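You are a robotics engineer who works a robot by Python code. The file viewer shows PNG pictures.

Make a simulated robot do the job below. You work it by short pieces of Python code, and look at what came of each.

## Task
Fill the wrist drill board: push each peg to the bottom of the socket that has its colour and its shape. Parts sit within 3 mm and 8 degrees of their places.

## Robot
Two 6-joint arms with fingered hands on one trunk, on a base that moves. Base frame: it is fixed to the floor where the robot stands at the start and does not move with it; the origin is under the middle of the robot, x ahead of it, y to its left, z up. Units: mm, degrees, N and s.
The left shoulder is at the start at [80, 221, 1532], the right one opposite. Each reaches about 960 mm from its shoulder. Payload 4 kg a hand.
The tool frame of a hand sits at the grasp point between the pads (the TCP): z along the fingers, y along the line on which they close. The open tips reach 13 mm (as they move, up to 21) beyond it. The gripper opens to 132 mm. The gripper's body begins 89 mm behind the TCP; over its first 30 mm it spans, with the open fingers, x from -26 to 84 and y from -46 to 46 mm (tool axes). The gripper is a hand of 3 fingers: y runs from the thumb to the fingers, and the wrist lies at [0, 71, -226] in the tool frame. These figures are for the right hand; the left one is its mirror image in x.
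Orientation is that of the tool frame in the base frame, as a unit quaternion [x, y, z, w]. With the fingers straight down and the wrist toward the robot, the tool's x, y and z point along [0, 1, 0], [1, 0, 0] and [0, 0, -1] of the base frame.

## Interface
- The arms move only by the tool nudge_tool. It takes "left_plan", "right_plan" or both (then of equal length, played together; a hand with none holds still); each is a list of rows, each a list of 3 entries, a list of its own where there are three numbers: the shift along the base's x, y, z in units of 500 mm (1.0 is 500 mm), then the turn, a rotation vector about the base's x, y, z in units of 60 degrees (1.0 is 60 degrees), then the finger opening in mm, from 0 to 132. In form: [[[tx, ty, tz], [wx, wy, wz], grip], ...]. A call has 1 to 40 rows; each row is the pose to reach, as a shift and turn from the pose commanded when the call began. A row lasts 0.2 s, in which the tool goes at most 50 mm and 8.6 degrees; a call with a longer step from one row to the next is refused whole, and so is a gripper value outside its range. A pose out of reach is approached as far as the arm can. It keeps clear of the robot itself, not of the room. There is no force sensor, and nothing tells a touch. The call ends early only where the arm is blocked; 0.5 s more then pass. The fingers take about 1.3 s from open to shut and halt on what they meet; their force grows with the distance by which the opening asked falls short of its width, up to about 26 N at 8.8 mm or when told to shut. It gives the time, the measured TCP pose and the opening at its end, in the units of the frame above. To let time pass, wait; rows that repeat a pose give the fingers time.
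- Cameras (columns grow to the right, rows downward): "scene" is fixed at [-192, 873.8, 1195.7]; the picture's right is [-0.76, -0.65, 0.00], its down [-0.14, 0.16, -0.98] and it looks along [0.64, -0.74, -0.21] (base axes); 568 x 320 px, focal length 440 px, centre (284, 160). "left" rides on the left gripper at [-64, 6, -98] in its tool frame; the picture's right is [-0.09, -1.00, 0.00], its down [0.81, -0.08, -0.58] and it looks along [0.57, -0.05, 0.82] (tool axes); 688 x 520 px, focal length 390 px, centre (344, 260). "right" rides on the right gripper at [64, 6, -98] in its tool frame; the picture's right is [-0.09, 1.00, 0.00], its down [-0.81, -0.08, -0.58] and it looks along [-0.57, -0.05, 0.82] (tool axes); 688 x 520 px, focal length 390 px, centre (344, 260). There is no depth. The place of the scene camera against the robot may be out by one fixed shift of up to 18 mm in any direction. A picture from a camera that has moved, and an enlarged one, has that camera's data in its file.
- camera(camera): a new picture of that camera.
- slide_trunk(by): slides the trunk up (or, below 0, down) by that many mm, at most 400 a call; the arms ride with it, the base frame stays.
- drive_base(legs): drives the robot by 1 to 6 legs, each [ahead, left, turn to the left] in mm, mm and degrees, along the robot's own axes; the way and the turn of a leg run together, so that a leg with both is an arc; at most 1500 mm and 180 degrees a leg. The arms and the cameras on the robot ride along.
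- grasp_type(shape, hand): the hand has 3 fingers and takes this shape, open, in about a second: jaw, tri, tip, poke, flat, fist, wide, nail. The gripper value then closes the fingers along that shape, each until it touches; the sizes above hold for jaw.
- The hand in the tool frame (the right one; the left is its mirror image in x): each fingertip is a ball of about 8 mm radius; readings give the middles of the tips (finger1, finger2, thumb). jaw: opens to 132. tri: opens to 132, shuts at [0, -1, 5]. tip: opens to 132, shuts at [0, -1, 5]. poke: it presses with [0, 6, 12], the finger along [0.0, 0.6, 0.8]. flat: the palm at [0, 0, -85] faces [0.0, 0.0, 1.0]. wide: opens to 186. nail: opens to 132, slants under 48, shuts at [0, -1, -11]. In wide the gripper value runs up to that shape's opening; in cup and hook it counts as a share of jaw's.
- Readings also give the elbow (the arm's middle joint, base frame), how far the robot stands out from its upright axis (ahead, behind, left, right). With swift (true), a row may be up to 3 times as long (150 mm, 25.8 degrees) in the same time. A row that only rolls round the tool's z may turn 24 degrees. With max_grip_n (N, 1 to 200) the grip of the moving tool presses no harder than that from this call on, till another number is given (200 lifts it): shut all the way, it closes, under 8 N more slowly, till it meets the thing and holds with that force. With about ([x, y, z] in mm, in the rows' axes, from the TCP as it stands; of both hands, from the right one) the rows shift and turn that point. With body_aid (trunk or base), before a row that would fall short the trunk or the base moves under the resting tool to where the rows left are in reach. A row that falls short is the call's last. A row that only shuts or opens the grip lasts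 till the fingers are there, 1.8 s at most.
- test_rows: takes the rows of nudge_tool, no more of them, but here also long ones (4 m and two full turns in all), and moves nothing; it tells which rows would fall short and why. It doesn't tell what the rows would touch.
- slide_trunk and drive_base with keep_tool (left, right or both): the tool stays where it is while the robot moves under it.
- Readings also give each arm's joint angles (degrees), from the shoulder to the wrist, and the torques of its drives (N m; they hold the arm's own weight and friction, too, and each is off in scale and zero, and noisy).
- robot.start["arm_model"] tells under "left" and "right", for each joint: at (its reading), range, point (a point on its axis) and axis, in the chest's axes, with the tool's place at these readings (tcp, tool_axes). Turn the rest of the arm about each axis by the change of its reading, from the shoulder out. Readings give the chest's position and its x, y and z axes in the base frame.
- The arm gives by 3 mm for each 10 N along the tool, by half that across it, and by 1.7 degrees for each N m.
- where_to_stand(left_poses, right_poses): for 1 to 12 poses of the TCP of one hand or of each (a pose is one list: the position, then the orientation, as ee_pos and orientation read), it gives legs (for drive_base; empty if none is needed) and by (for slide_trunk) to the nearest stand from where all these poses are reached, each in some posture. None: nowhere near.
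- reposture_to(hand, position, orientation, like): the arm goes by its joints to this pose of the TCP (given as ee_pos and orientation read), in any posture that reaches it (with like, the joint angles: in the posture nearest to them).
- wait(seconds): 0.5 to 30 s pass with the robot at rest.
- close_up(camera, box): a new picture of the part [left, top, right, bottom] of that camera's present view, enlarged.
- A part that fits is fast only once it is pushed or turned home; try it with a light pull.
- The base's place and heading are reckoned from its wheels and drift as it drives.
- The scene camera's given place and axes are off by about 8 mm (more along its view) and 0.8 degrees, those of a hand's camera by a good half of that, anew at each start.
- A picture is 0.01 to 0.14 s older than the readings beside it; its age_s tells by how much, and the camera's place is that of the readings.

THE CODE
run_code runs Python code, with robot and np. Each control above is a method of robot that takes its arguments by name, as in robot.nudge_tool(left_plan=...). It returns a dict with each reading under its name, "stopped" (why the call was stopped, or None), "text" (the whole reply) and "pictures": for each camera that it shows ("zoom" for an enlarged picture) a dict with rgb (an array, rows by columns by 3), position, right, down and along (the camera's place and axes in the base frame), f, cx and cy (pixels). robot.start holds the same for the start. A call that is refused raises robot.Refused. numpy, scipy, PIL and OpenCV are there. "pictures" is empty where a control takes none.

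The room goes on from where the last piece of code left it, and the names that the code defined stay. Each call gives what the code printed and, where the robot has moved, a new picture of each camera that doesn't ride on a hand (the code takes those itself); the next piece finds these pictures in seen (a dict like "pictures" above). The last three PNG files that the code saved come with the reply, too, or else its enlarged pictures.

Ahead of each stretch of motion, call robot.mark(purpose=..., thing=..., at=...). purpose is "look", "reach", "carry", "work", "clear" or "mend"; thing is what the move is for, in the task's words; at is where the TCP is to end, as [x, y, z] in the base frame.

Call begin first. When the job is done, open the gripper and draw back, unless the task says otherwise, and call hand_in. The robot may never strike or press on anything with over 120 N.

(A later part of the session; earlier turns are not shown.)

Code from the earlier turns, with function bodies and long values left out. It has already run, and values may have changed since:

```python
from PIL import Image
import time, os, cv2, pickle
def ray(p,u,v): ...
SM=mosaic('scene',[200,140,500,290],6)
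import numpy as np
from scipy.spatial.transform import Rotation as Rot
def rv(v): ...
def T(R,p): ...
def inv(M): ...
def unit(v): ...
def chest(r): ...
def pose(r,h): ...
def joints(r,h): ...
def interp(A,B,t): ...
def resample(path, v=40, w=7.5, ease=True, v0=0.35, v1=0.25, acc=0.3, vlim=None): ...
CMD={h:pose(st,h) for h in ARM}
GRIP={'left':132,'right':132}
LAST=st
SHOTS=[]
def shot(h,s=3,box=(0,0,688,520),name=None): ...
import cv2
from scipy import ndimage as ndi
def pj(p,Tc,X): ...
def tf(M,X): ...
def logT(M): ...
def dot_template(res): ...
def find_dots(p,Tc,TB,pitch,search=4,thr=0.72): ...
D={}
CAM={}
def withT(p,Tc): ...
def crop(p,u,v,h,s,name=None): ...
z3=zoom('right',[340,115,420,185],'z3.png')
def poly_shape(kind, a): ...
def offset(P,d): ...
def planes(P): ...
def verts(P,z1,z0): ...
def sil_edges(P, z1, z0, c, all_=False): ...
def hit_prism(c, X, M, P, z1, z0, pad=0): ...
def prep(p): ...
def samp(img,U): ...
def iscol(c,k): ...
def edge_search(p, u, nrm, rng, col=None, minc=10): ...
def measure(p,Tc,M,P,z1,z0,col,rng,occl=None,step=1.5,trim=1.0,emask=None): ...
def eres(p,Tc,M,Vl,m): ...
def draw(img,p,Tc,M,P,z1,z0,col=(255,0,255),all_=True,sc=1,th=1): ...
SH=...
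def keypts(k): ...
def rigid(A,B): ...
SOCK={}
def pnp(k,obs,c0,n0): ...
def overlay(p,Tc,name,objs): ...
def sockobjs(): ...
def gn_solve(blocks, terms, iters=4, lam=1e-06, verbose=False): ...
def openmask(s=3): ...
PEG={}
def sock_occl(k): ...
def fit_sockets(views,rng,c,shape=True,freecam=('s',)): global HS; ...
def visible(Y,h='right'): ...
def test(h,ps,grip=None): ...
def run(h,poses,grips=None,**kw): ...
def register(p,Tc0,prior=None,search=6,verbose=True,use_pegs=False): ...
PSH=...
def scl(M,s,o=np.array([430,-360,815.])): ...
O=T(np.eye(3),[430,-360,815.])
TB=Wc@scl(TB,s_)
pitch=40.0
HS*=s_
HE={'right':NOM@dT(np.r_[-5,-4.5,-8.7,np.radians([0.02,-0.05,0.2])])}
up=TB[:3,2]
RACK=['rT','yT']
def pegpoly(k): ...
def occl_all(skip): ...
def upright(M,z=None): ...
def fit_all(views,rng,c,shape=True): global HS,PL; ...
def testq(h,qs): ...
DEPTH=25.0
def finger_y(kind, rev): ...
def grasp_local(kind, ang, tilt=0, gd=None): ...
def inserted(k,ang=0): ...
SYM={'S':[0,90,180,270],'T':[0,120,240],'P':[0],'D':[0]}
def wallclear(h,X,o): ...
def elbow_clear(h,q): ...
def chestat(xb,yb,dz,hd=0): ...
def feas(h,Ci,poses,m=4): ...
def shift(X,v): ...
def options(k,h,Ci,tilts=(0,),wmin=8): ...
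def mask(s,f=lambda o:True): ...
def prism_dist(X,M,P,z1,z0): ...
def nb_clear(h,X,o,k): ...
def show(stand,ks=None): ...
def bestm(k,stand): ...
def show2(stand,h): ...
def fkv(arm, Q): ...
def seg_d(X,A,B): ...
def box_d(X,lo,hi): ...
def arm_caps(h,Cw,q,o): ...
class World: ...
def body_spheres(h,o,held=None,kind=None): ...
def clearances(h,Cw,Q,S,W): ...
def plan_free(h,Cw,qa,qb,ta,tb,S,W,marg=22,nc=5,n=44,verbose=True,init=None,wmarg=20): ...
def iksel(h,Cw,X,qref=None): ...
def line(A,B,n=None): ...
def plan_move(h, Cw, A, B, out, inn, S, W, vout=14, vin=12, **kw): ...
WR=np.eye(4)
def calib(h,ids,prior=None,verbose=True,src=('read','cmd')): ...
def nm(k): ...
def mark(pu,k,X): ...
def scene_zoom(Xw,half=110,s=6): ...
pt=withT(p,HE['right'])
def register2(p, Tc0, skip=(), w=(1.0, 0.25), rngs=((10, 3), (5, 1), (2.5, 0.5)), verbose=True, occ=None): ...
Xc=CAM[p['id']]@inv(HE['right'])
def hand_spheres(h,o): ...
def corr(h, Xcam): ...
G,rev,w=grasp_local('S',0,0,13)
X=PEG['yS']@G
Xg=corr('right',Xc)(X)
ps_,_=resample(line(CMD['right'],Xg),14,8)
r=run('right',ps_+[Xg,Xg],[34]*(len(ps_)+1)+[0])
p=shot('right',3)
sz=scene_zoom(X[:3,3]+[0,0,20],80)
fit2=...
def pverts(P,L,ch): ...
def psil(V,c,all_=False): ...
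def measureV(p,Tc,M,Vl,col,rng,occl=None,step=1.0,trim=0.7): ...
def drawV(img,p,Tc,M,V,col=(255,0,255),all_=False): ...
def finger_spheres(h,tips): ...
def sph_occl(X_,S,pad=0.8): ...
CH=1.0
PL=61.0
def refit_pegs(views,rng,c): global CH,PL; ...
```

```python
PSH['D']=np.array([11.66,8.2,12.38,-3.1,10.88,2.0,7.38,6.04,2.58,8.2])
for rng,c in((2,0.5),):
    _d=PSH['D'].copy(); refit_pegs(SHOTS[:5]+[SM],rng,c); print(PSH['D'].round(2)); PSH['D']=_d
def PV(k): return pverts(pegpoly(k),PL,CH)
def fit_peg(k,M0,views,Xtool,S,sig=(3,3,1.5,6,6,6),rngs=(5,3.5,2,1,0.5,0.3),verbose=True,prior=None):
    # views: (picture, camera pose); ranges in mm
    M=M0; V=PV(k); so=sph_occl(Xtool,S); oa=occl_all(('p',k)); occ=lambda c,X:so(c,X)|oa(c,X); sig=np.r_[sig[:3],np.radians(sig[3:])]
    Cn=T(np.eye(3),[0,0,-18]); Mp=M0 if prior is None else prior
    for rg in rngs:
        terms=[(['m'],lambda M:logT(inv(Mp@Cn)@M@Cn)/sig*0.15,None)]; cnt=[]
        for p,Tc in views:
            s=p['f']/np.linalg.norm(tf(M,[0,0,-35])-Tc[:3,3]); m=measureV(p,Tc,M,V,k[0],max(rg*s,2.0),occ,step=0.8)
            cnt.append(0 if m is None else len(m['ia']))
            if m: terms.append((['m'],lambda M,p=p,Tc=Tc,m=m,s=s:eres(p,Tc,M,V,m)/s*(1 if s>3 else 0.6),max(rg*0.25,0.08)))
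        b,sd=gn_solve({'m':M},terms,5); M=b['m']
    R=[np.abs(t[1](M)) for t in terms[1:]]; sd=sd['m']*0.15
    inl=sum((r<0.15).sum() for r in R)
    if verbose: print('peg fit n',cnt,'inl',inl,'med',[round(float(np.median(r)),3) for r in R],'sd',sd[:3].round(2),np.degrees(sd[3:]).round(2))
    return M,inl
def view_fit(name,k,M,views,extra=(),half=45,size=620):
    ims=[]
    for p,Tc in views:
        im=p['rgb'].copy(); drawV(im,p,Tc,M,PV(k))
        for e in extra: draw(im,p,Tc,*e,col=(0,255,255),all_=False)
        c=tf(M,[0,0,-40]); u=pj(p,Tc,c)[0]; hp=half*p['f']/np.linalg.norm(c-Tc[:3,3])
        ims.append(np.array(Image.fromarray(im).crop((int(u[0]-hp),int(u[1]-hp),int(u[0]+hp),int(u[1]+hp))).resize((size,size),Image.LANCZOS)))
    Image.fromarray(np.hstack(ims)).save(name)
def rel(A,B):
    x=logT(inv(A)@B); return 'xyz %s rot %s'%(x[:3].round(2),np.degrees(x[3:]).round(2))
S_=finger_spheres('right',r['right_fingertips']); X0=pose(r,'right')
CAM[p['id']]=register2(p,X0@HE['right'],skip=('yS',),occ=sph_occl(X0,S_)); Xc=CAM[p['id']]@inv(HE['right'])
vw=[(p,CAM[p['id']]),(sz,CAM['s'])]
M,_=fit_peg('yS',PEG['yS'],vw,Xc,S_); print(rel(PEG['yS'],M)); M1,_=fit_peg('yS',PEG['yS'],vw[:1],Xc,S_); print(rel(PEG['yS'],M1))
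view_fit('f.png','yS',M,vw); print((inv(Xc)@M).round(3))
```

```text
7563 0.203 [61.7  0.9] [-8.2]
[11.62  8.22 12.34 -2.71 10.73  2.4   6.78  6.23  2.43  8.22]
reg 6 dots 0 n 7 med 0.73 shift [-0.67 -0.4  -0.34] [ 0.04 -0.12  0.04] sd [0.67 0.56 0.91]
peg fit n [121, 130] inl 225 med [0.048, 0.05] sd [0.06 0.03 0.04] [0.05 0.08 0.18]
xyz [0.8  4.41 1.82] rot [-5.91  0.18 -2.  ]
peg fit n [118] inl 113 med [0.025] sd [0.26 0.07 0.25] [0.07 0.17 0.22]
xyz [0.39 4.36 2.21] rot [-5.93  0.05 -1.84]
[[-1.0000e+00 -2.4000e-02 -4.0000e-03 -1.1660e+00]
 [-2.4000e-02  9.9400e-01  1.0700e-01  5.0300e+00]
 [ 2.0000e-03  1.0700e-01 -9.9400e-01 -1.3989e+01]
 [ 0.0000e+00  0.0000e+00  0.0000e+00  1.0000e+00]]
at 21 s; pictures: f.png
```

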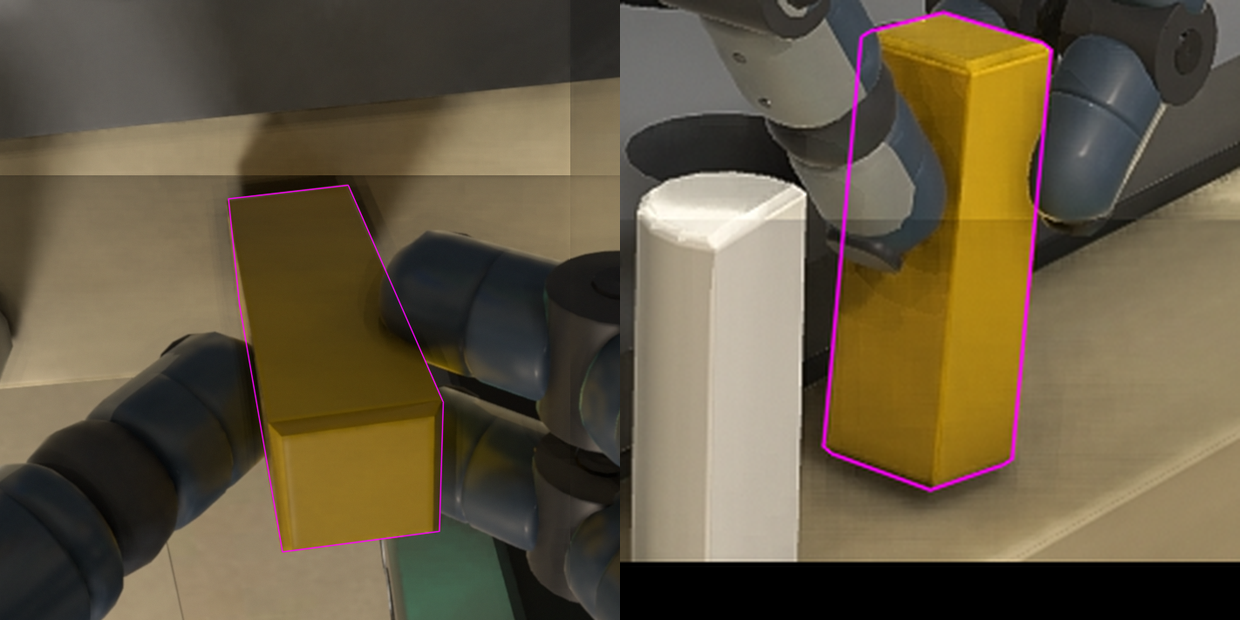

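```python
HELD={}; DONE=[]
def others(h): 
    o='left' if h=='right' else 'right'; return arm_caps(o,chest(LAST),joints(LAST,o),GRIP[o] if GRIP[o]>20 else 20)
def W2C(X): return inv(WR)@X   # world -> robot's base frame
def plan_carry(h,k,Gp,lift=45,gap=12,angs=None,lift_dir=None,**kw):
    Cw=WR@chest(LAST); A=WR@CMD[h]; ax=SOCK[k][:3,2]; qa=iksel(h,Cw,A); best=None
    S=body_spheres(h,18,Gp,k[1]); W=World(skip=(k,),other=[(tf(WR,a),tf(WR,b),r) for a,b,r in others(h)])
    for a in (SYM[k[1]] if angs is None else angs):
        X=inserted(k,a)@inv(Gp); B=shift(X,ax*(DEPTH+gap)); f=feas(h,inv(Cw),[X,B,shift(B,ax*10)],3)
        wc=min(wallclear(h,X,30),wallclear(h,B,30))
        if f is None or wc<5: continue
        cost=np.degrees(abs(f[0][5]-qa[5]))-4*min(f[1],15); print('  option',a,'q',np.degrees(f[0]).round(),'margin',round(f[1]),'wall',round(wc))
        if best is None or cost<best[0]: best=(cost,a,B)
    _,a,B=best
    path,vl,ix,info=plan_move(h,Cw,A,B,(up if lift_dir is None else unit(lift_dir))*lift,-ax*10,S,W,vout=18,vin=14,**kw)
    ps,us=resample([W2C(x) for x in path],44,8,vlim=vl); ps[-1]=W2C(B)
    print('ang',a,'rows',len(ps),test(h,ps[:40]) if len(ps)<=40 else test(h,ps[1::2]))
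    return ps,a
Gp=inv(Xc)@M; HELD['right']=('yS',Gp)
ps_,ang=plan_carry('right','yS',Gp); print([x[:3,3].round().tolist() for x in ps_])
```

```text
option 0 q [  6.  -9. 100.  19. -81.  73.] margin 28 wall 122
  option 180 q [ -8.  -9.  96. -53. -80. -75.] margin 29 wall 163
{'near': 8, 'near_mid': 22, 'wall': 136, 'far': 173, 'col': 76, 'lim': 27, 'q6': -57, 'len': 453, 'zmax': 951, 'cost': 280}
ang 0 rows 18 every row is in reach
[[272.0, 143.0, 857.0], [272.0, 143.0, 871.0], [272.0, 143.0, 888.0], [276.0, 132.0, 903.0], [287.0, 107.0, 910.0], [302.0, 72.0, 917.0], [318.0, 34.0, 926.0], [334.0, -5.0, 933.0], [350.0, -43.0, 940.0], [367.0, -82.0, 945.0], [385.0, -121.0, 948.0], [403.0, -159.0, 950.0], [419.0, -194.0, 951.0], [432.0, -221.0, 951.0], [442.0, -242.0, 951.0], [450.0, -257.0, 947.0], [453.0, -261.0, 939.0], [455.0, -263.0, 934.0]]
at 21 s; pictures: scene
```

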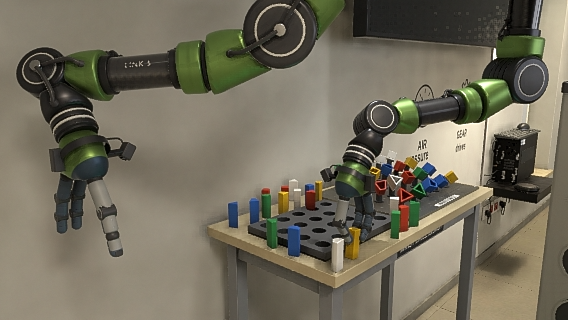

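```python
def observe(h,k,Gp,name='f.png',s=3,sig=(2,2,1.0,4,4,4),rngs=(3,2,1,0.5,0.3),scene=True):
    r=LAST; p=shot(h,s); X0=WR@pose(r,h); S_=finger_spheres(h,r[h+'_fingertips'])
    old=PEG[k]; PEG[k]=X0@Gp
    try:
        CAM[p['id']]=register2(p,X0@HE[h],skip=(k,),occ=sph_occl(X0,S_)); Xc=CAM[p['id']]@inv(HE[h])
        vw=[(p,CAM[p['id']])]
        if scene: vw.append((scene_zoom(tf(Xc@Gp,[0,0,-40]),50),CAM['s']))
        M,_=fit_peg(k,Xc@Gp,vw,Xc,S_,sig,rngs)
    finally: PEG[k]=old
    view_fit(name,k,M,vw,[(SOCK[k],poly_shape(k[1],SH[k[1]]),0,-HS)])
    print('tool-cmd',rel(WR@CMD[h],Xc),'| slip',rel(Gp@T(np.eye(3),[0,0,-18]),inv(Xc)@M@T(np.eye(3),[0,0,-18])))
    return Xc,M
def tiperr(k,ang,M):
    E=inv(SOCK[k]@T(rv([0,0,np.radians(ang)]),[0,0,0]))@M@T(np.eye(3),[0,0,-PL]); x=logT(E)
    print('tip in socket frame',x[:3].round(2),'rot',np.degrees(x[3:]).round(2)); return x
mark('carry','yS',ps_[-1])
r=run('right',ps_); print(r['right_fingertips'])
Xc,M=observe('right','yS',Gp); x=tiperr('yS',ang,M); Image.fromarray(SHOTS[-1]['rgb']).resize((1032,780)).save('a.png')
```

```text
t 25.2 err [1.3 0.9 1.5] [ 0.06 -0.01 -0.02] open 17.1 q [4.4, -10.7, 0.0, 108.1, 18.8, -86.4, 76.8] chest [2.7, 2.1, 1532.1]
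[[12.5, 15.7, 4.8], [-12.3, 15.9, 4.1], [0.0, -13.0, 2.7]]
reg 7 dots 13 n 1010 med 0.33 shift [ 0.28 -0.71 -0.95] [ 0.08  0.01 -0.08] sd [0.04 0.04 0.02]
peg fit n [95, 119] inl 196 med [0.046, 0.031] sd [0.08 0.03 0.06] [0.06 0.12 0.14]
tool-cmd xyz [ 2.97  0.14 -1.55] rot [ 0.08  0.09 -0.03] | slip xyz [-0.74 -1.    0.38] rot [ 1.25 -0.66  0.34]
tip in socket frame [-3.29 -0.21 13.93] rot [ 1.17 -0.57  0.37]
at 25 s; pictures: scene, f.png, a.png
```

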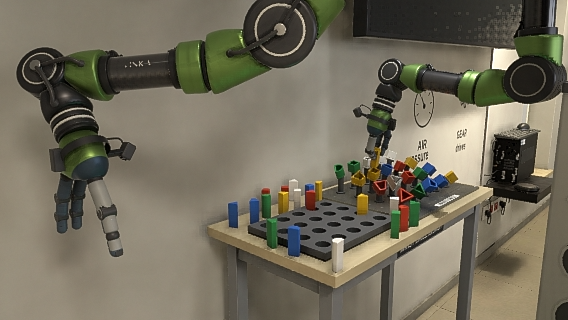

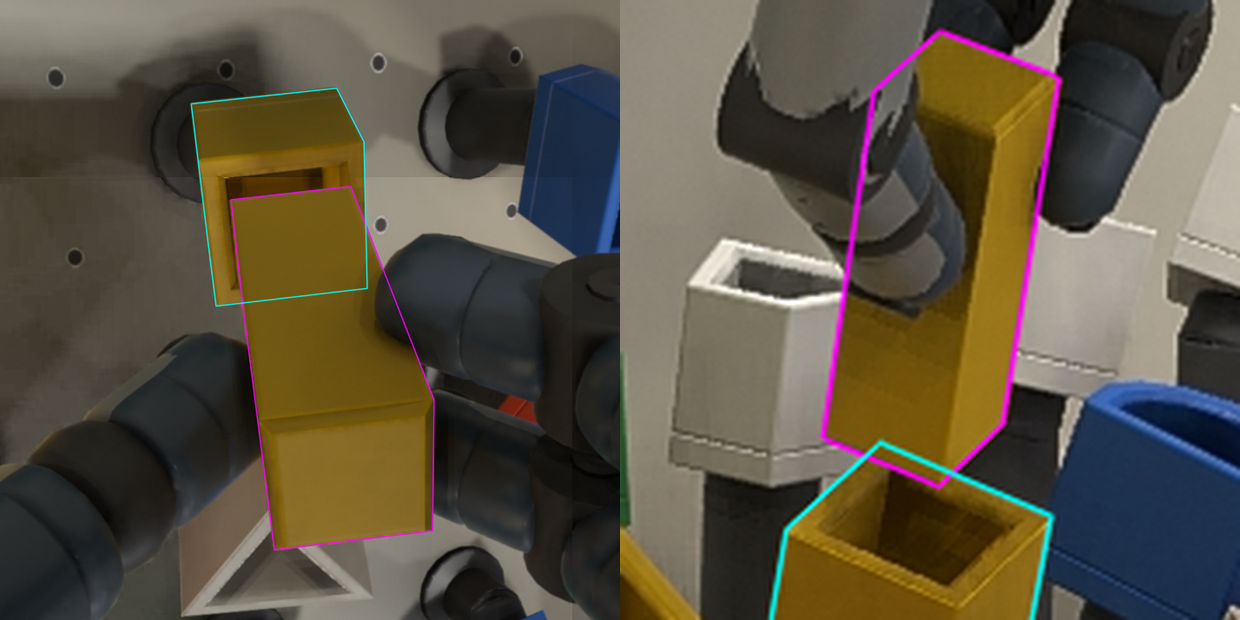

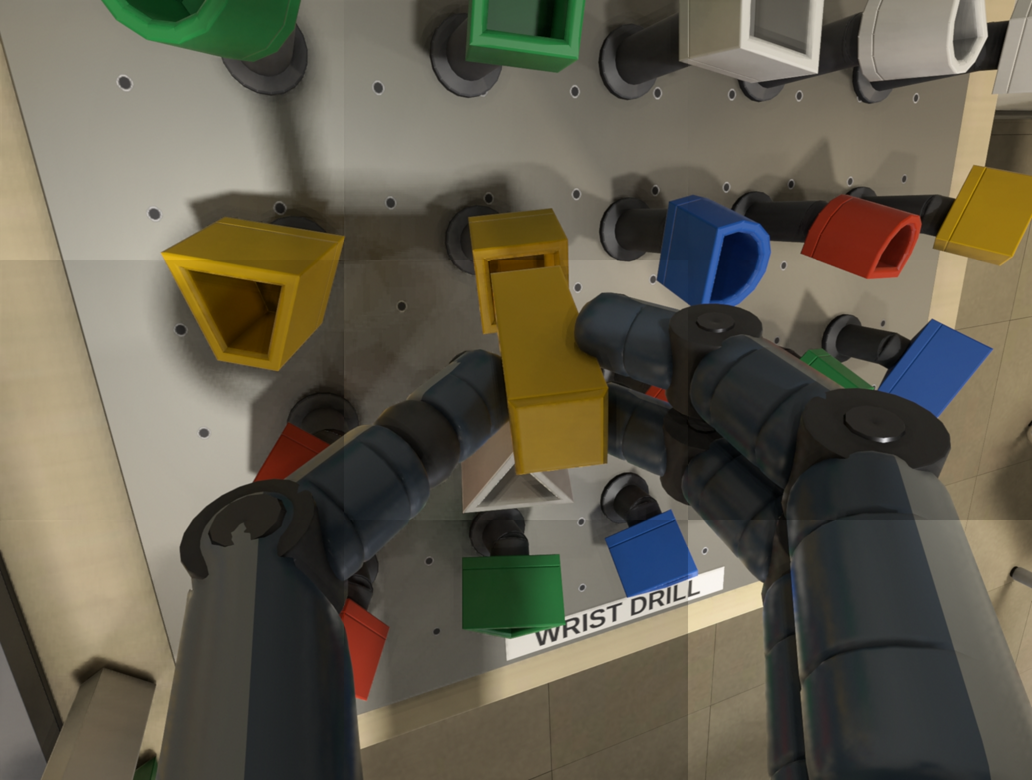

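```python
def aim(h,k,ang,Xc,M,height):
    # command that puts the peg's tip at this height over the socket's mouth
    want=SOCK[k]@T(rv([0,0,np.radians(ang)]),[0,0,PL+height])@inv(M)@Xc
    return corr(h,W2C(Xc))(W2C(want))
Gp=inv(Xc)@M
Y=aim('right','yS',ang,Xc,M,3.0); mark('carry','yS',Y)
r=run('right',[interp(CMD['right'],Y,t) for t in(0.4,0.8,1.0)]); print(r['right_fingertips'])
Xc,M=observe('right','yS',Gp); x=tiperr('yS',ang,M)
```

```text
t 26.1 err [0.5 0.3 0.8] [-0.22  0.08 -0.16] open 17.1 q [6.0, -11.0, 0.0, 106.5, 20.2, -84.6, 74.7] chest [2.6, 2.0, 1532.1]
[[12.5, 15.7, 4.8], [-12.3, 15.9, 4.1], [0.0, -13.0, 2.7]]
reg 8 dots 13 n 906 med 0.36 shift [-0.1  -0.66 -0.94] [ 0.08 -0.06 -0.08] sd [0.04 0.04 0.02]
peg fit n [83, 95] inl 172 med [0.042, 0.083] sd [0.08 0.03 0.07] [0.08 0.11 0.16]
tool-cmd xyz [ 1.95 -0.07 -0.97] rot [-0.16 -0.04  0.02] | slip xyz [ 0.2   0.04 -0.27] rot [ 0.02  0.27 -0.18]
tip in socket frame [1.14 0.16 2.17] rot [ 0.26  0.15 -0.25]
at 26 s; pictures: scene, f.png
```

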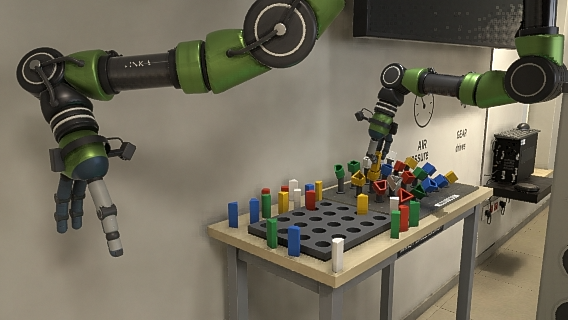

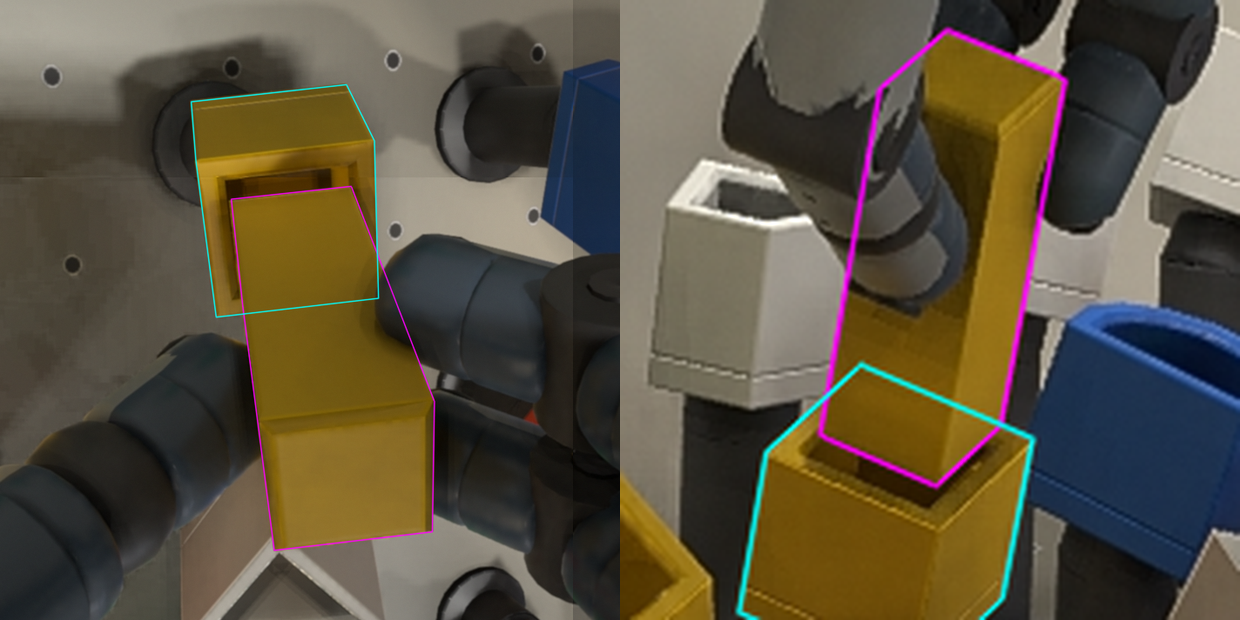

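```python
def push(h,k,ang,Xc,M,hs=(0.3,-3,-8,-14,-20,-24,-26.5),gain=0.8):
    x=logT(inv(SOCK[k]@T(rv([0,0,np.radians(ang)]),[0,0,0]))@M@T(np.eye(3),[0,0,-PL])); ax=W2C(SOCK[k])[:3,2]
    Y0=interp(CMD[h],aim(h,k,ang,Xc,M,x[2]),gain)
    ps=[shift(Y0,ax*(z-x[2])) for z in hs if z<x[2]]; mark('work',k,ps[-1]); return run(h,ps)
Gp=inv(Xc)@M; tq0=np.array(LAST['right_joint torques'])
r=push('right','yS',ang,Xc,M); print(r['right_fingertips'],np.array(r['right_joint torques'])-tq0)
Xc,M=observe('right','yS',Gp); x=tiperr('yS',ang,M)
```

```text
t 28.2 err [0.7 0.7 2.9] [-0.25 -0.1  -0.35] open 17.1 q [7.4, -9.3, 0.0, 100.8, 20.8, -81.4, 71.9] chest [1.8, 1.6, 1531.3]
[[12.2, 15.1, 4.0], [-12.3, 15.9, 4.1], [0.0, -13.0, 2.7]] [ 0.6  -0.27  0.3  -0.98 -0.55  0.18 -0.03]
reg 9 dots 12 n 654 med 0.41 shift [ 0.51  0.13 -0.57] [ 0.19 -0.03 -0.05] sd [0.03 0.03 0.02]
peg fit n [67, 36] inl 102 med [0.035, 0.034] sd [0.1  0.04 0.07] [0.24 0.26 0.18]
tool-cmd xyz [ 2.    0.89 -2.94] rot [-0.31  0.15  0.25] | slip xyz [ 0.27 -0.4   0.28] rot [-0.97 -0.26 -0.15]
tip in socket frame [  0.47  -0.2  -24.16] rot [-0.77 -0.01 -0.41]
at 28 s; pictures: scene, f.png
```

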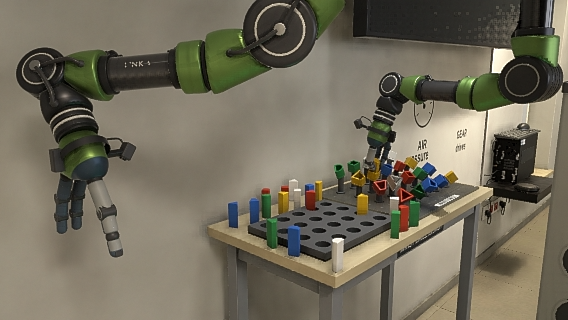

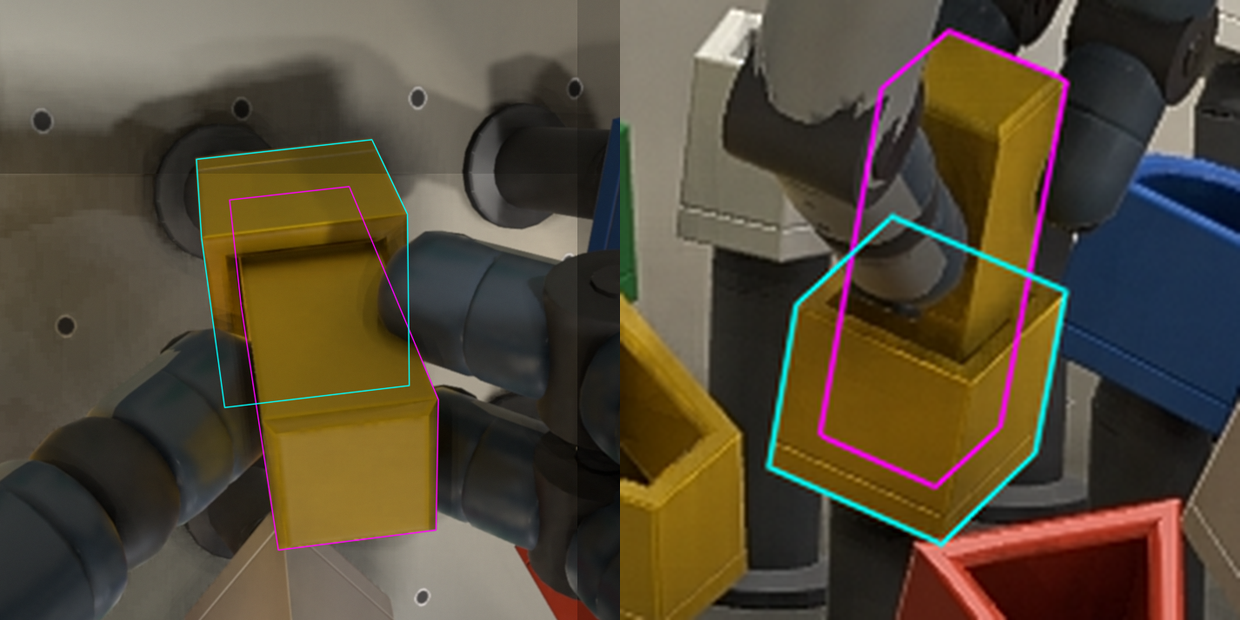

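```python
def local_rays(z,Tc,k,uvs):
    zz=withT(z,Tc); Mi=inv(SOCK[k]); c=tf(Mi,zz['position']); return c,[Mi[:3,:3]@ray(zz,*uv) for uv in uvs]
c,ds=local_rays(z3,CAM[2],'yS',[(133,151),(122,441),(113,152),(105,441),(348,210),(343,400)]); print(c)
for d in ds:
    print([ (c+d*(v-c[a])/d[a]).round(1).tolist() for a,v in((0,13.96),(0,-13.96),(0,9.95),(0,-9.95))])
im=[]
for k,i in(('rS',1),('wT',2),('yP',3),('gS',4)):
    p_=SHOTS[i]; a=p_['rgb'].copy(); P=offset(poly_shape(k[1],SH[k[1]]),-4.0)
    a=np.clip((a/255.)**0.6*255,0,255).astype(np.uint8); u=pj(p_,CAM[i],SOCK[k][:3,3])[0]; h_=130
    a=cv2.resize(a[int(u[1])-h_:int(u[1])+h_,int(u[0])-h_:int(u[0])+h_],None,fx=2,fy=2,interpolation=cv2.INTER_CUBIC)
    for z,col in((-24,(0,255,255)),(-25,(255,0,255))):
        for U in (pj(p_,CAM[i],tf(SOCK[k],np.c_[P,np.full(len(P),z)]))-[int(u[0])-h_,int(u[1])-h_])*2: cv2.circle(a,(int(U[0]),int(U[1])),1,col,-1)
    im.append(a)
Image.fromarray(np.hstack(im)).save('f.png')
```

```text
[128.20443346  15.49339734 247.78580691]
[[14.0, -13.8, -24.0], [-14.0, -20.9, -90.4], [10.0, -14.8, -33.5], [-9.9, -19.9, -80.8]]
[[14.0, 13.8, -24.0], [-14.0, 13.4, -90.4], [10.0, 13.8, -33.6], [-9.9, 13.5, -80.9]]
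[[14.0, -14.1, -29.0], [-14.0, -21.3, -96.7], [10.0, -15.1, -38.8], [-9.9, -20.2, -87.0]]
[[14.0, 13.9, -28.4], [-14.0, 13.5, -95.9], [10.0, 13.8, -38.1], [-9.9, 13.5, -86.2]]
[[14.0, -5.4, 22.7], [-14.0, -10.5, -32.3], [10.0, -6.1, 14.8], [-9.9, -9.7, -24.4]]
[[14.0, 10.1, 23.6], [-14.0, 8.7, -31.2], [10.0, 9.9, 15.8], [-9.9, 8.9, -23.3]]
at 28 s; pictures: none, as the robot has not moved
```

```python
DEPTH=24.0
FY={(k,r_):finger_y(k,r_) for k in 'STPD' for r_ in(0,1)}
def seat(h,k,ang):
    PEG[k]=inserted(k,ang); DONE.append(k); HELD[h]=None
_r2=register2
def register2(p,Tc0,skip=(),**kw): return _r2(p,Tc0,skip=tuple(skip)+tuple(DONE),**kw)
def grasp_pose(k,ap,tilt=0,gd=13,dy=1.0):
    G,rev,w=grasp_local(k[1],ap,tilt,gd); return PEG[k]@G@T(np.eye(3),[0,-dy,0]),w
def plan_reach(h,k,ap,tilt=0,gd=13,extra=14,out=None,rel_open=None,dy=1.0,hover=7,**kw):
    Cw=WR@chest(LAST); A=WR@CMD[h]; X,w=grasp_pose(k,ap,tilt,gd,dy); o=w+extra
    B=shift(X,up*(gd+13+hover)); S=body_spheres(h,max(o,rel_open or 0,GRIP[h])); W=World(other=[(tf(WR,a),tf(WR,b),r) for a,b,r in others(h)])
    path,vl,ix,info=plan_move(h,Cw,A,B,out,-up*10,S,W,vout=16,vin=14,**kw)
    ps,us=resample([W2C(x) for x in path],44,8,vlim=vl); ps[-1]=W2C(B)
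    g0=rel_open or GRIP[h]; gr=list(np.interp(us,[ix[0]+5,ix[0]+80],[g0,o]))
    if abs(g0-o)<3: gr=[g0]*len(ps); o=g0
    print('rows',len(ps),test(h,ps) if len(ps)<=40 else test(h,ps[1::2]),'open',round(o,1),'nb',nb_clear(h,X,o,k),'wall',round(wallclear(h,X,o),1),'q',np.degrees(iksel(h,Cw,X)).round())
    if rel_open: ps=[CMD[h].copy()]+ps; gr=[rel_open]+gr
    return dict(h=h,k=k,ps=ps,gr=gr,X=X,o=o,nrel=(int((us<=ix[0]).sum())+1 if rel_open else 0),args=(ap,tilt,gd,dy))
def do_reach(pl,prev=None,name='f.png'):
    h,k=pl['h'],pl['k']; mark('reach',k,W2C(pl['X']))
    if prev:
        mark('clear',prev,pl['ps'][pl['nrel']]); run(h,pl['ps'][:1],pl['gr'][:1]); mark('reach',k,W2C(pl['X']))
        r=run(h,pl['ps'][1:],pl['gr'][1:])
    else: r=run(h,pl['ps'],pl['gr'])
    return look_peg(h,k,name)
def look_peg(h,k,name='f.png'):
    r=LAST; p=shot(h,3); X0=WR@pose(r,h); S_=finger_spheres(h,r[h+'_fingertips'])
    CAM[p['id']]=register2(p,X0@HE[h],occ=sph_occl(X0,S_)); Xc=CAM[p['id']]@inv(HE[h])
    M,_=fit_peg(k,PEG[k],[(p,CAM[p['id']])],Xc,S_,(1,1,0.3,0.1,0.1,2),(2,1,0.5,0.3)); view_fit(name,k,M,[(p,CAM[p['id']])],half=70)
    print('tool-cmd',rel(WR@CMD[h],Xc),'| peg moved',rel(PEG[k],M)); return Xc@np.eye(4),M
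seat('right','yS',ang)
pl=plan_reach('right','bD',0,out=SOCK['yS'][:3,2]*32,rel_open=31); print([x[:3,3].round().tolist() for x in pl['ps']])
```

```text
{'near': 7, 'near_mid': 36, 'wall': 134, 'far': 145, 'col': 83, 'lim': 27, 'q6': -66, 'len': 496, 'zmax': 943, 'cost': 330}
rows 19 every row is in reach open 26.7 nb {} wall 200.4 q [-49.  18.  59.  39. -59. 107.]
[[463.0, -275.0, 897.0], [461.0, -273.0, 904.0], [458.0, -270.0, 915.0], [453.0, -265.0, 930.0], [448.0, -247.0, 940.0], [442.0, -219.0, 943.0], [436.0, -181.0, 943.0], [429.0, -140.0, 940.0], [423.0, -99.0, 937.0], [416.0, -58.0, 933.0], [410.0, -17.0, 930.0], [403.0, 25.0, 926.0], [396.0, 66.0, 922.0], [389.0, 107.0, 918.0], [383.0, 142.0, 913.0], [378.0, 171.0, 909.0], [374.0, 192.0, 904.0], [372.0, 207.0, 896.0], [371.0, 209.0, 886.0], [371.0, 209.0, 881.0]]
at 28 s; pictures: scene
```

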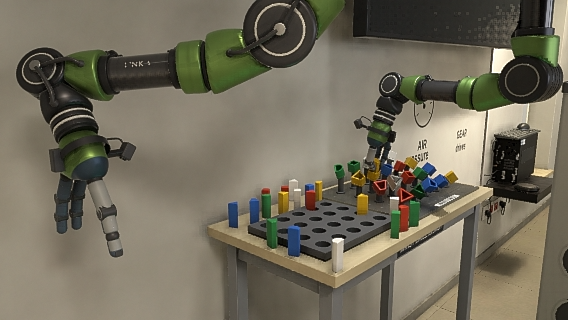

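```python
def check_seated(k,views,verbose=True):
    M=PEG[k]; old=PEG[k]; S_=np.array([[0,0,-5000,1.]])
    M,inl=fit_peg(k,M,views,np.eye(4),S_,(0.5,0.5,3,1.5,1.5,2),(2.5,1.2,0.5,0.3),verbose=False)
    x=logT(inv(old)@M@T(np.eye(3),[0,0,0]))
    if verbose: print('seated',k,'inl',inl,'top offset',x[:3].round(2),np.degrees(x[3:]).round(1))
    return M,inl
Xc,M=do_reach(pl,'yS')
sz=scene_zoom(PEG['yS'][:3,3],50); Ms,_=check_seated('yS',[(sz,CAM['s'])]); view_fit('s.png','yS',Ms,[(sz,CAM['s'])])
```

```text
t 29.5 err [ 0.4 -1.2  0.5] [-0.36 -0.22 -0.34] open 30.0 q [7.4, -9.3, 0.0, 100.5, 20.7, -81.1, 71.8] chest [3.2, 2.3, 1531.1]
t 33.7 err [-0.1 -0.4  0.2] [-0.06 -0.07 -0.03] open 26.1 q [-49.3, 15.8, 0.0, 68.4, 36.5, -64.7, 112.5] chest [4.7, 3.1, 1531.7]
reg 10 dots 0 n 132 med 0.49 shift [ 0.2  -2.25 -0.86] [-0.36 -0.17  0.37] sd [0.17 0.24 0.13]
peg fit n [152] inl 149 med [0.015] sd [0.12 0.02 0.17] [0.05 0.09 0.14]
tool-cmd xyz [ 1.49  0.36 -0.04] rot [-0.11 -0.32  0.42] | peg moved xyz [ 0.07 -0.12 -0.27] rot [-0.01 -0.04 -0.57]
seated yS inl 118 top offset [ 0.36 -0.01 -0.44] [ 0.4 -0.  -0.9]
at 34 s; pictures: scene, f.png, s.png
```

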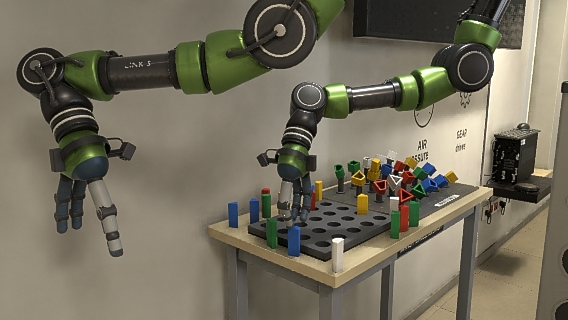

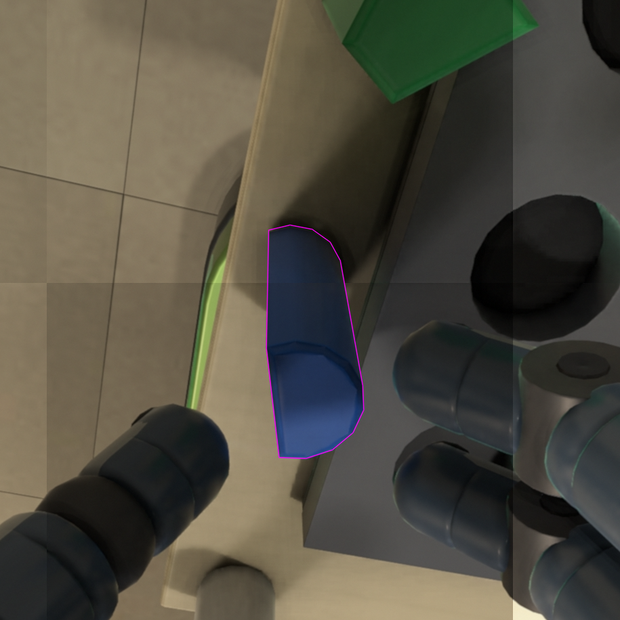

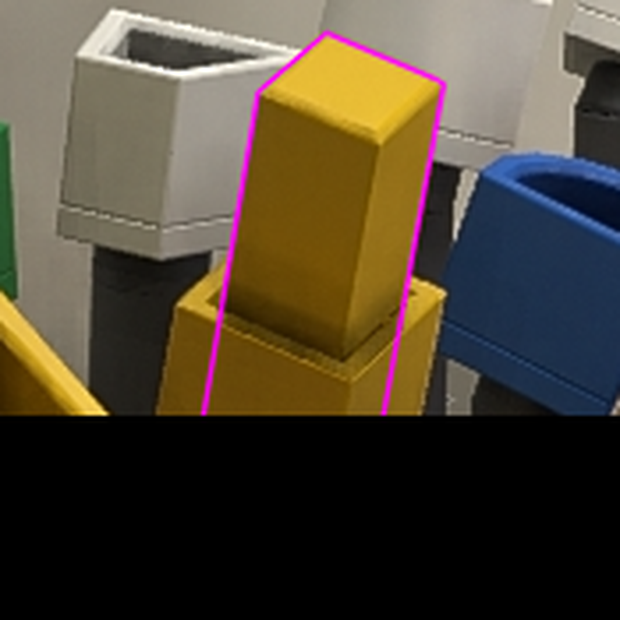

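```python
W1,H1=calib('right',[0,1,2,3,4,5,7,8,9,10],src=('read',)); W2,H2=calib('right',[0,1,3,4,5,7,8,10],src=('cmd',))
HEold=HE['right'].copy(); HE['right']=interp(H1,H2,0.35); WR=interp(W1,W2,0.6); print(HE['right'][:3,3],logT(inv(O)@WR@O).round(3))
Xc=Xc@HEold@inv(HE['right'])
def do_grasp(pl,Xc,M,name='f.png',**kw):
    h,k=pl['h'],pl['k']; ap,tilt,gd,dy=pl['args']; G,rev,w=grasp_local(k[1],ap,tilt,gd); X=M@G@T(np.eye(3),[0,-dy,0])
    Xg=corr(h,W2C(Xc))(W2C(X)); A=CMD[h]; upc=W2C(T(np.eye(3),up))[:3,3]-W2C(np.eye(4))[:3,3]; dz=(A[:3,3]-Xg[:3,3])@upc
    ps=[shift(interp(shift(A,-upc*dz),Xg,min(1,t*3)),upc*dz*(1-t)) for t in(0.2,0.5,0.78,0.95,1.0)]
    mark('reach',k,Xg); r=run(h,ps+[Xg],[GRIP[h]]*len(ps)+[0],**kw); print(r[h+'_fingertips'])
    Gp=inv(X)@M; Gp=Gp@T(np.eye(3),[0,0,0])
    Xc,M=observe(h,k,Gp,name,sig=(3,3,1.5,6,6,6),rngs=(5,3.5,2,1,0.5,0.3)); Gp=inv(Xc)@M; HELD[h]=(k,Gp); return Gp
Gp=do_grasp(pl,Xc,M)
ps_,ang=plan_carry('right','bD',Gp,gap=9)
```

```text
world [ 0.99  0.12 -0.96] [ 0.   -0.07  0.02] he [  73.33    2.13 -103.67] [ 0.04 -0.04 -0.05]
world [ 1.25 -0.26  0.21] [ 0.02 -0.02  0.07] he [  73.98    1.36 -102.95] [-0.04  0.07  0.1 ]
[  73.5598292     1.85691628 -103.4172085 ] [ 1.148e+00 -1.100e-01 -2.570e-01  0.000e+00 -1.000e-03  1.000e-03]
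t 36.6 err [ 1.3 -0.3  0.2] [-0.25  0.18  0.12] open 8.7 q [-49.5, 17.2, 0.0, 60.7, 38.4, -59.6, 108.4] chest [4.7, 3.3, 1531.7]
[[11.2, 12.3, 5.9], [-11.5, 10.4, 5.2], [0.6, -11.8, 3.5]]
reg 11 dots 0 n 16 med 0.17 shift [0.98 0.26 0.52] [0.12 0.02 0.02] sd [0.6  0.51 0.79]
peg fit n [94, 118] inl 183 med [0.01, 0.046] sd [0.09 0.03 0.05] [0.08 0.13 0.19]
tool-cmd xyz [0.73 1.66 0.22] rot [-0.23 -0.13 -0.12] | slip xyz [-0.52 -0.11  0.66] rot [-4.66 -1.31  4.14]
  option 0 q [ 33.  -4.  94.  40. -94.  55.] margin 15 wall 129
{'near': 3, 'near_mid': 22, 'wall': 100, 'far': 120, 'col': 111, 'lim': 15, 'q6': -66, 'len': 615, 'zmax': 981, 'cost': 516}
ang 0 rows 22 every row is in reach
at 37 s; pictures: scene, f.png
```

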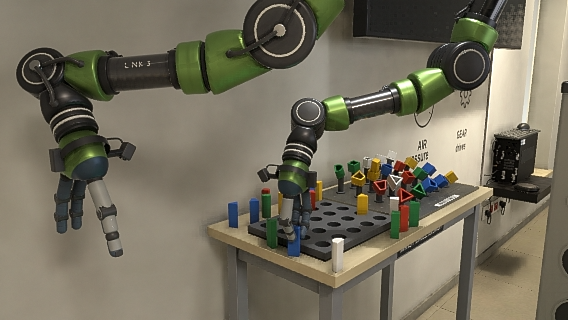

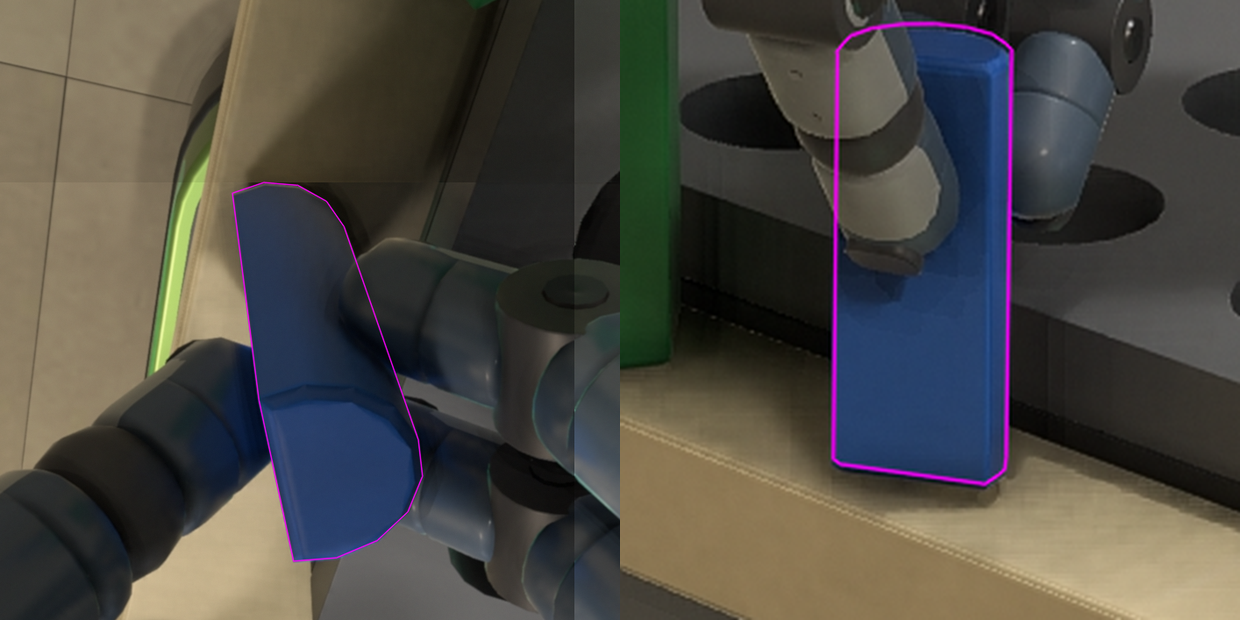

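```python
def do_carry(h,k,ps,ang,name='f.png'):
    mark('carry',k,ps[-1]); r=run(h,ps); print(r[h+'_fingertips'])
    Xc,M=observe(h,k,HELD[h][1],name); HELD[h]=(k,inv(Xc)@M); x=tiperr(k,ang,M); return Xc,M,x
Xc,M,x=do_carry('right','bD',ps_,ang)
```

```text
t 41.6 err [ 0.5 -0.8  0.7] [-0.02  0.08 -0.1 ] open 9.4 q [33.5, -5.5, 0.0, 101.6, 40.2, -98.3, 58.2] chest [2.8, 1.1, 1531.3]
[[11.1, 11.1, 5.0], [-11.8, 9.9, 3.5], [0.6, -11.8, 3.5]]
reg 12 dots 8 n 1020 med 0.34 shift [ 0.18 -0.2   0.62] [-0.    0.01  0.02] sd [0.03 0.04 0.02]
peg fit n [70, 95] inl 143 med [0.051, 0.024] sd [0.09 0.02 0.08] [0.08 0.12 0.19]
tool-cmd xyz [0.52 0.99 0.17] rot [-0.09 -0.09  0.09] | slip xyz [-0.91  0.45  0.99] rot [2.37 0.52 0.74]
tip in socket frame [-1.69  3.35  9.96] rot [2.44 0.43 0.64]
at 42 s; pictures: scene, f.png
```

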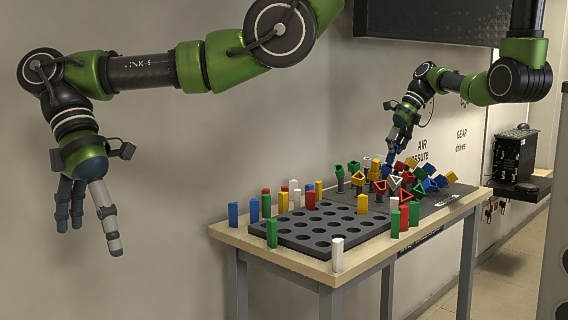

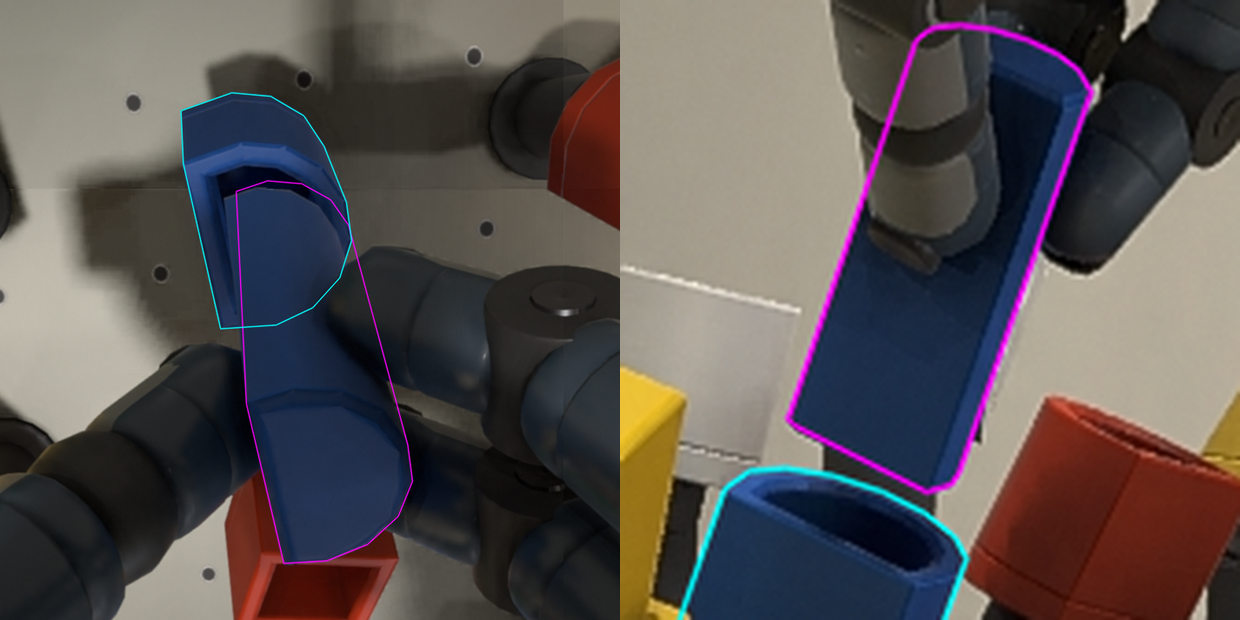

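```python
SAME=False
def edge_search(p,u,nrm,rng,col=None,minc=10):
    img=prep(p); H,W=img.shape[:2]; st=0.5; pad=5*max(1,min(p['f'],1600)/1170)
    s=np.arange(-rng-pad,rng+pad+1e-6,st); tg=np.c_[-nrm[:,1],nrm[:,0]]
    pr=sum(samp(img,u[:,None]+s[None,:,None]*nrm[:,None]+k*tg[:,None]) for k in(-2,-1,0,1,2))/5
    pr=ndi.gaussian_filter1d(pr,1.2,axis=1); g=np.linalg.norm(np.gradient(pr,axis=1),axis=2)/st
    m=int(round((pad-1)/st)); sc=g.copy()
    if SAME: sc=np.minimum(sc,4+sc*0.15)
    if col is not None:
        ic=iscol(pr,col); ok=np.roll(ic,m,1)*1.0
        if col!='w': ok=ok*np.where(np.roll(ic,-m,1),0.7 if SAME else 0,1)
        sc=sc*ok
    pk=(g>=np.roll(g,1,1))&(g>=np.roll(g,-1,1))
    sc=sc*pk*(np.abs(s)<=rng)*np.exp(-0.5*(s/(rng*0.9))**2)
    k=sc.argmax(1); I=np.arange(len(u)); ok=sc[I,k]>(0.9 if SAME else minc/5)
    k=np.clip(k,1,len(s)-2); a,b,c=g[I,k-1],g[I,k],g[I,k+1]
    off=s[k]+st*np.clip(0.5*(a-c)/(a-2*b+c-1e-9),-1,1)
    ok&=(u[:,0]>rng+pad)&(u[:,0]<W-rng-pad)&(u[:,1]>rng+pad)&(u[:,1]<H-rng-pad)
    return off,ok
_fit1=fit_peg
def fit_peg(k,M0,views,Xtool,S,sig=(3,3,1.5,6,6,6),rngs=(5,3.5,2,1,0.5,0.3),verbose=True,prior=None,multi=None):
    global SAME
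    if multi is None: multi=sig[3]>=3
    Cn=T(np.eye(3),[0,0,-18]); outs=[]
    try:
        SAME=False; M,_=_fit1(k,M0,views,Xtool,S,sig,rngs,False,M0); starts=[M,M0]
        if multi:
            for B in(M0,M):
                for a,b in((2.5,0),(-2.5,0),(0,2.5),(0,-2.5))+(((6,0),(-6,0)) if B is M0 else ()): starts.append(B@Cn@T(rv(np.radians([a,b,0])),[0,0,0])@inv(Cn))
        SAME=True
        for i,B in enumerate(starts): outs.append(_fit1(k,B,views,Xtool,S,sig,(0.5,0.3) if i==0 else (1.6,1.0,0.6,0.3),False,M0))
        outs.sort(key=lambda a:-a[1])
        if verbose and multi: print('starts',[(o[1],round(float(np.linalg.norm(tf(o[0],[0,0,-PL])-tf(outs[0][0],[0,0,-PL]))),1)) for o in outs[:7]])
        return _fit1(k,outs[0][0],views,Xtool,S,sig,(0.3,0.3),verbose,M0)
    finally: SAME=False
def reobserve(h,k,Gp,name='f.png',**kw):
    p=SHOTS[-1]; Xc=CAM[p['id']]@inv(HE[h]); S_=finger_spheres(h,LAST[h+'_fingertips']); vw=[(p,CAM[p['id']]),(scene_zoom(tf(Xc@Gp,[0,0,-40]),50),CAM['s'])]
    M,_=fit_peg(k,Xc@Gp,vw,Xc,S_,**kw); view_fit(name,k,M,vw,[(SOCK[k],poly_shape(k[1],SH[k[1]]),0,-HS)]); print('slip',rel(Gp@T(np.eye(3),[0,0,-18]),inv(Xc)@M@T(np.eye(3),[0,0,-18]))); return Xc,M
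t=time.time(); Xc,M=reobserve('right','bD',Gp,sig=(2,2,1,4,4,4),rngs=(3,2,1,0.5,0.3)); x=tiperr('bD',ang,M); print(time.time()-t)
```

```text
starts [(np.int64(239), 0.0), (np.int64(238), 0.0), (np.int64(238), 0.0), (np.int64(238), 0.0), (np.int64(237), 0.0), (np.int64(236), 0.0), (np.int64(208), 0.6)]
peg fit n [141, 118] inl 236 med [0.034, 0.027] sd [0.07 0.02 0.05] [0.04 0.09 0.13]
slip xyz [-0.7  -0.09  1.  ] rot [ 0.38 -0.24  0.73]
tip in socket frame [-0.9   1.3   9.93] rot [ 0.46 -0.33  0.63]
4.004193305969238
at 42 s; pictures: f.png
```

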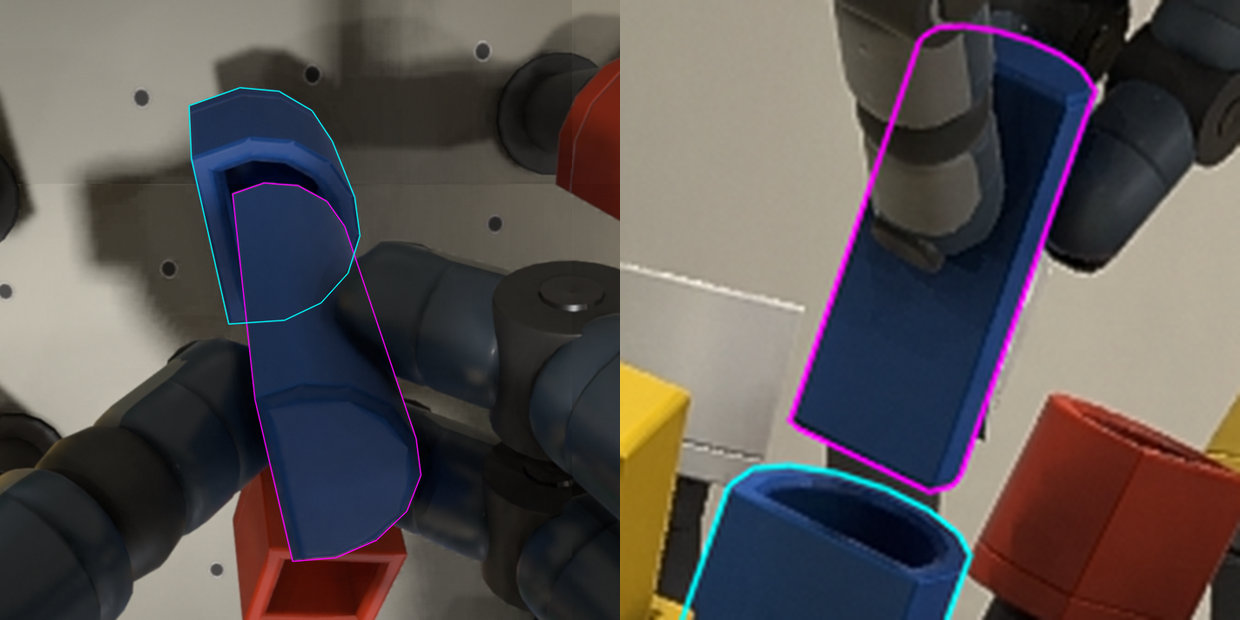

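```python
def do_push(h,k,ang,Xc,M,name='f.png',hs=(6,2,-2,-7,-13,-19,-23.5,-26),gain=0.85):
    Gp=inv(Xc)@M; r=push(h,k,ang,Xc,M,hs,gain); print(r[h+'_fingertips'])
    Xc,M=observe(h,k,Gp,name); x=tiperr(k,ang,M); return Xc,M,x
Xc,M,x=do_push('right','bD',ang,Xc,M)
```

```text
t 43.6 err [-0.6 -0.5  2.4] [-0.49 -0.03 -0.28] open 9.5 q [32.8, -4.3, 0.0, 94.7, 40.3, -93.1, 55.4] chest [2.4, 1.4, 1532.4]
[[11.1, 11.1, 5.0], [-11.8, 9.9, 3.5], [0.6, -11.8, 3.5]]
reg 13 dots 9 n 701 med 0.36 shift [ 0.68 -0.08  0.28] [ 0.07 -0.11 -0.06] sd [0.03 0.03 0.01]
starts [(np.int64(126), 0.0), (np.int64(125), 0.0), (np.int64(125), 0.0), (np.int64(125), 0.0), (np.int64(125), 0.0), (np.int64(125), 0.0), (np.int64(125), 0.0)]
peg fit n [93, 37] inl 125 med [0.014, 0.031] sd [0.13 0.02 0.08] [0.1  0.27 0.16]
tool-cmd xyz [ 0.22  1.12 -2.07] rot [-0.43  0.13  0.11] | slip xyz [ 0.02 -0.13  0.12] rot [-0.14 -0.09 -0.22]
tip in socket frame [  0.18   0.19 -23.64] rot [ 0.29  0.05 -0.14]
at 44 s; pictures: scene, f.png
```

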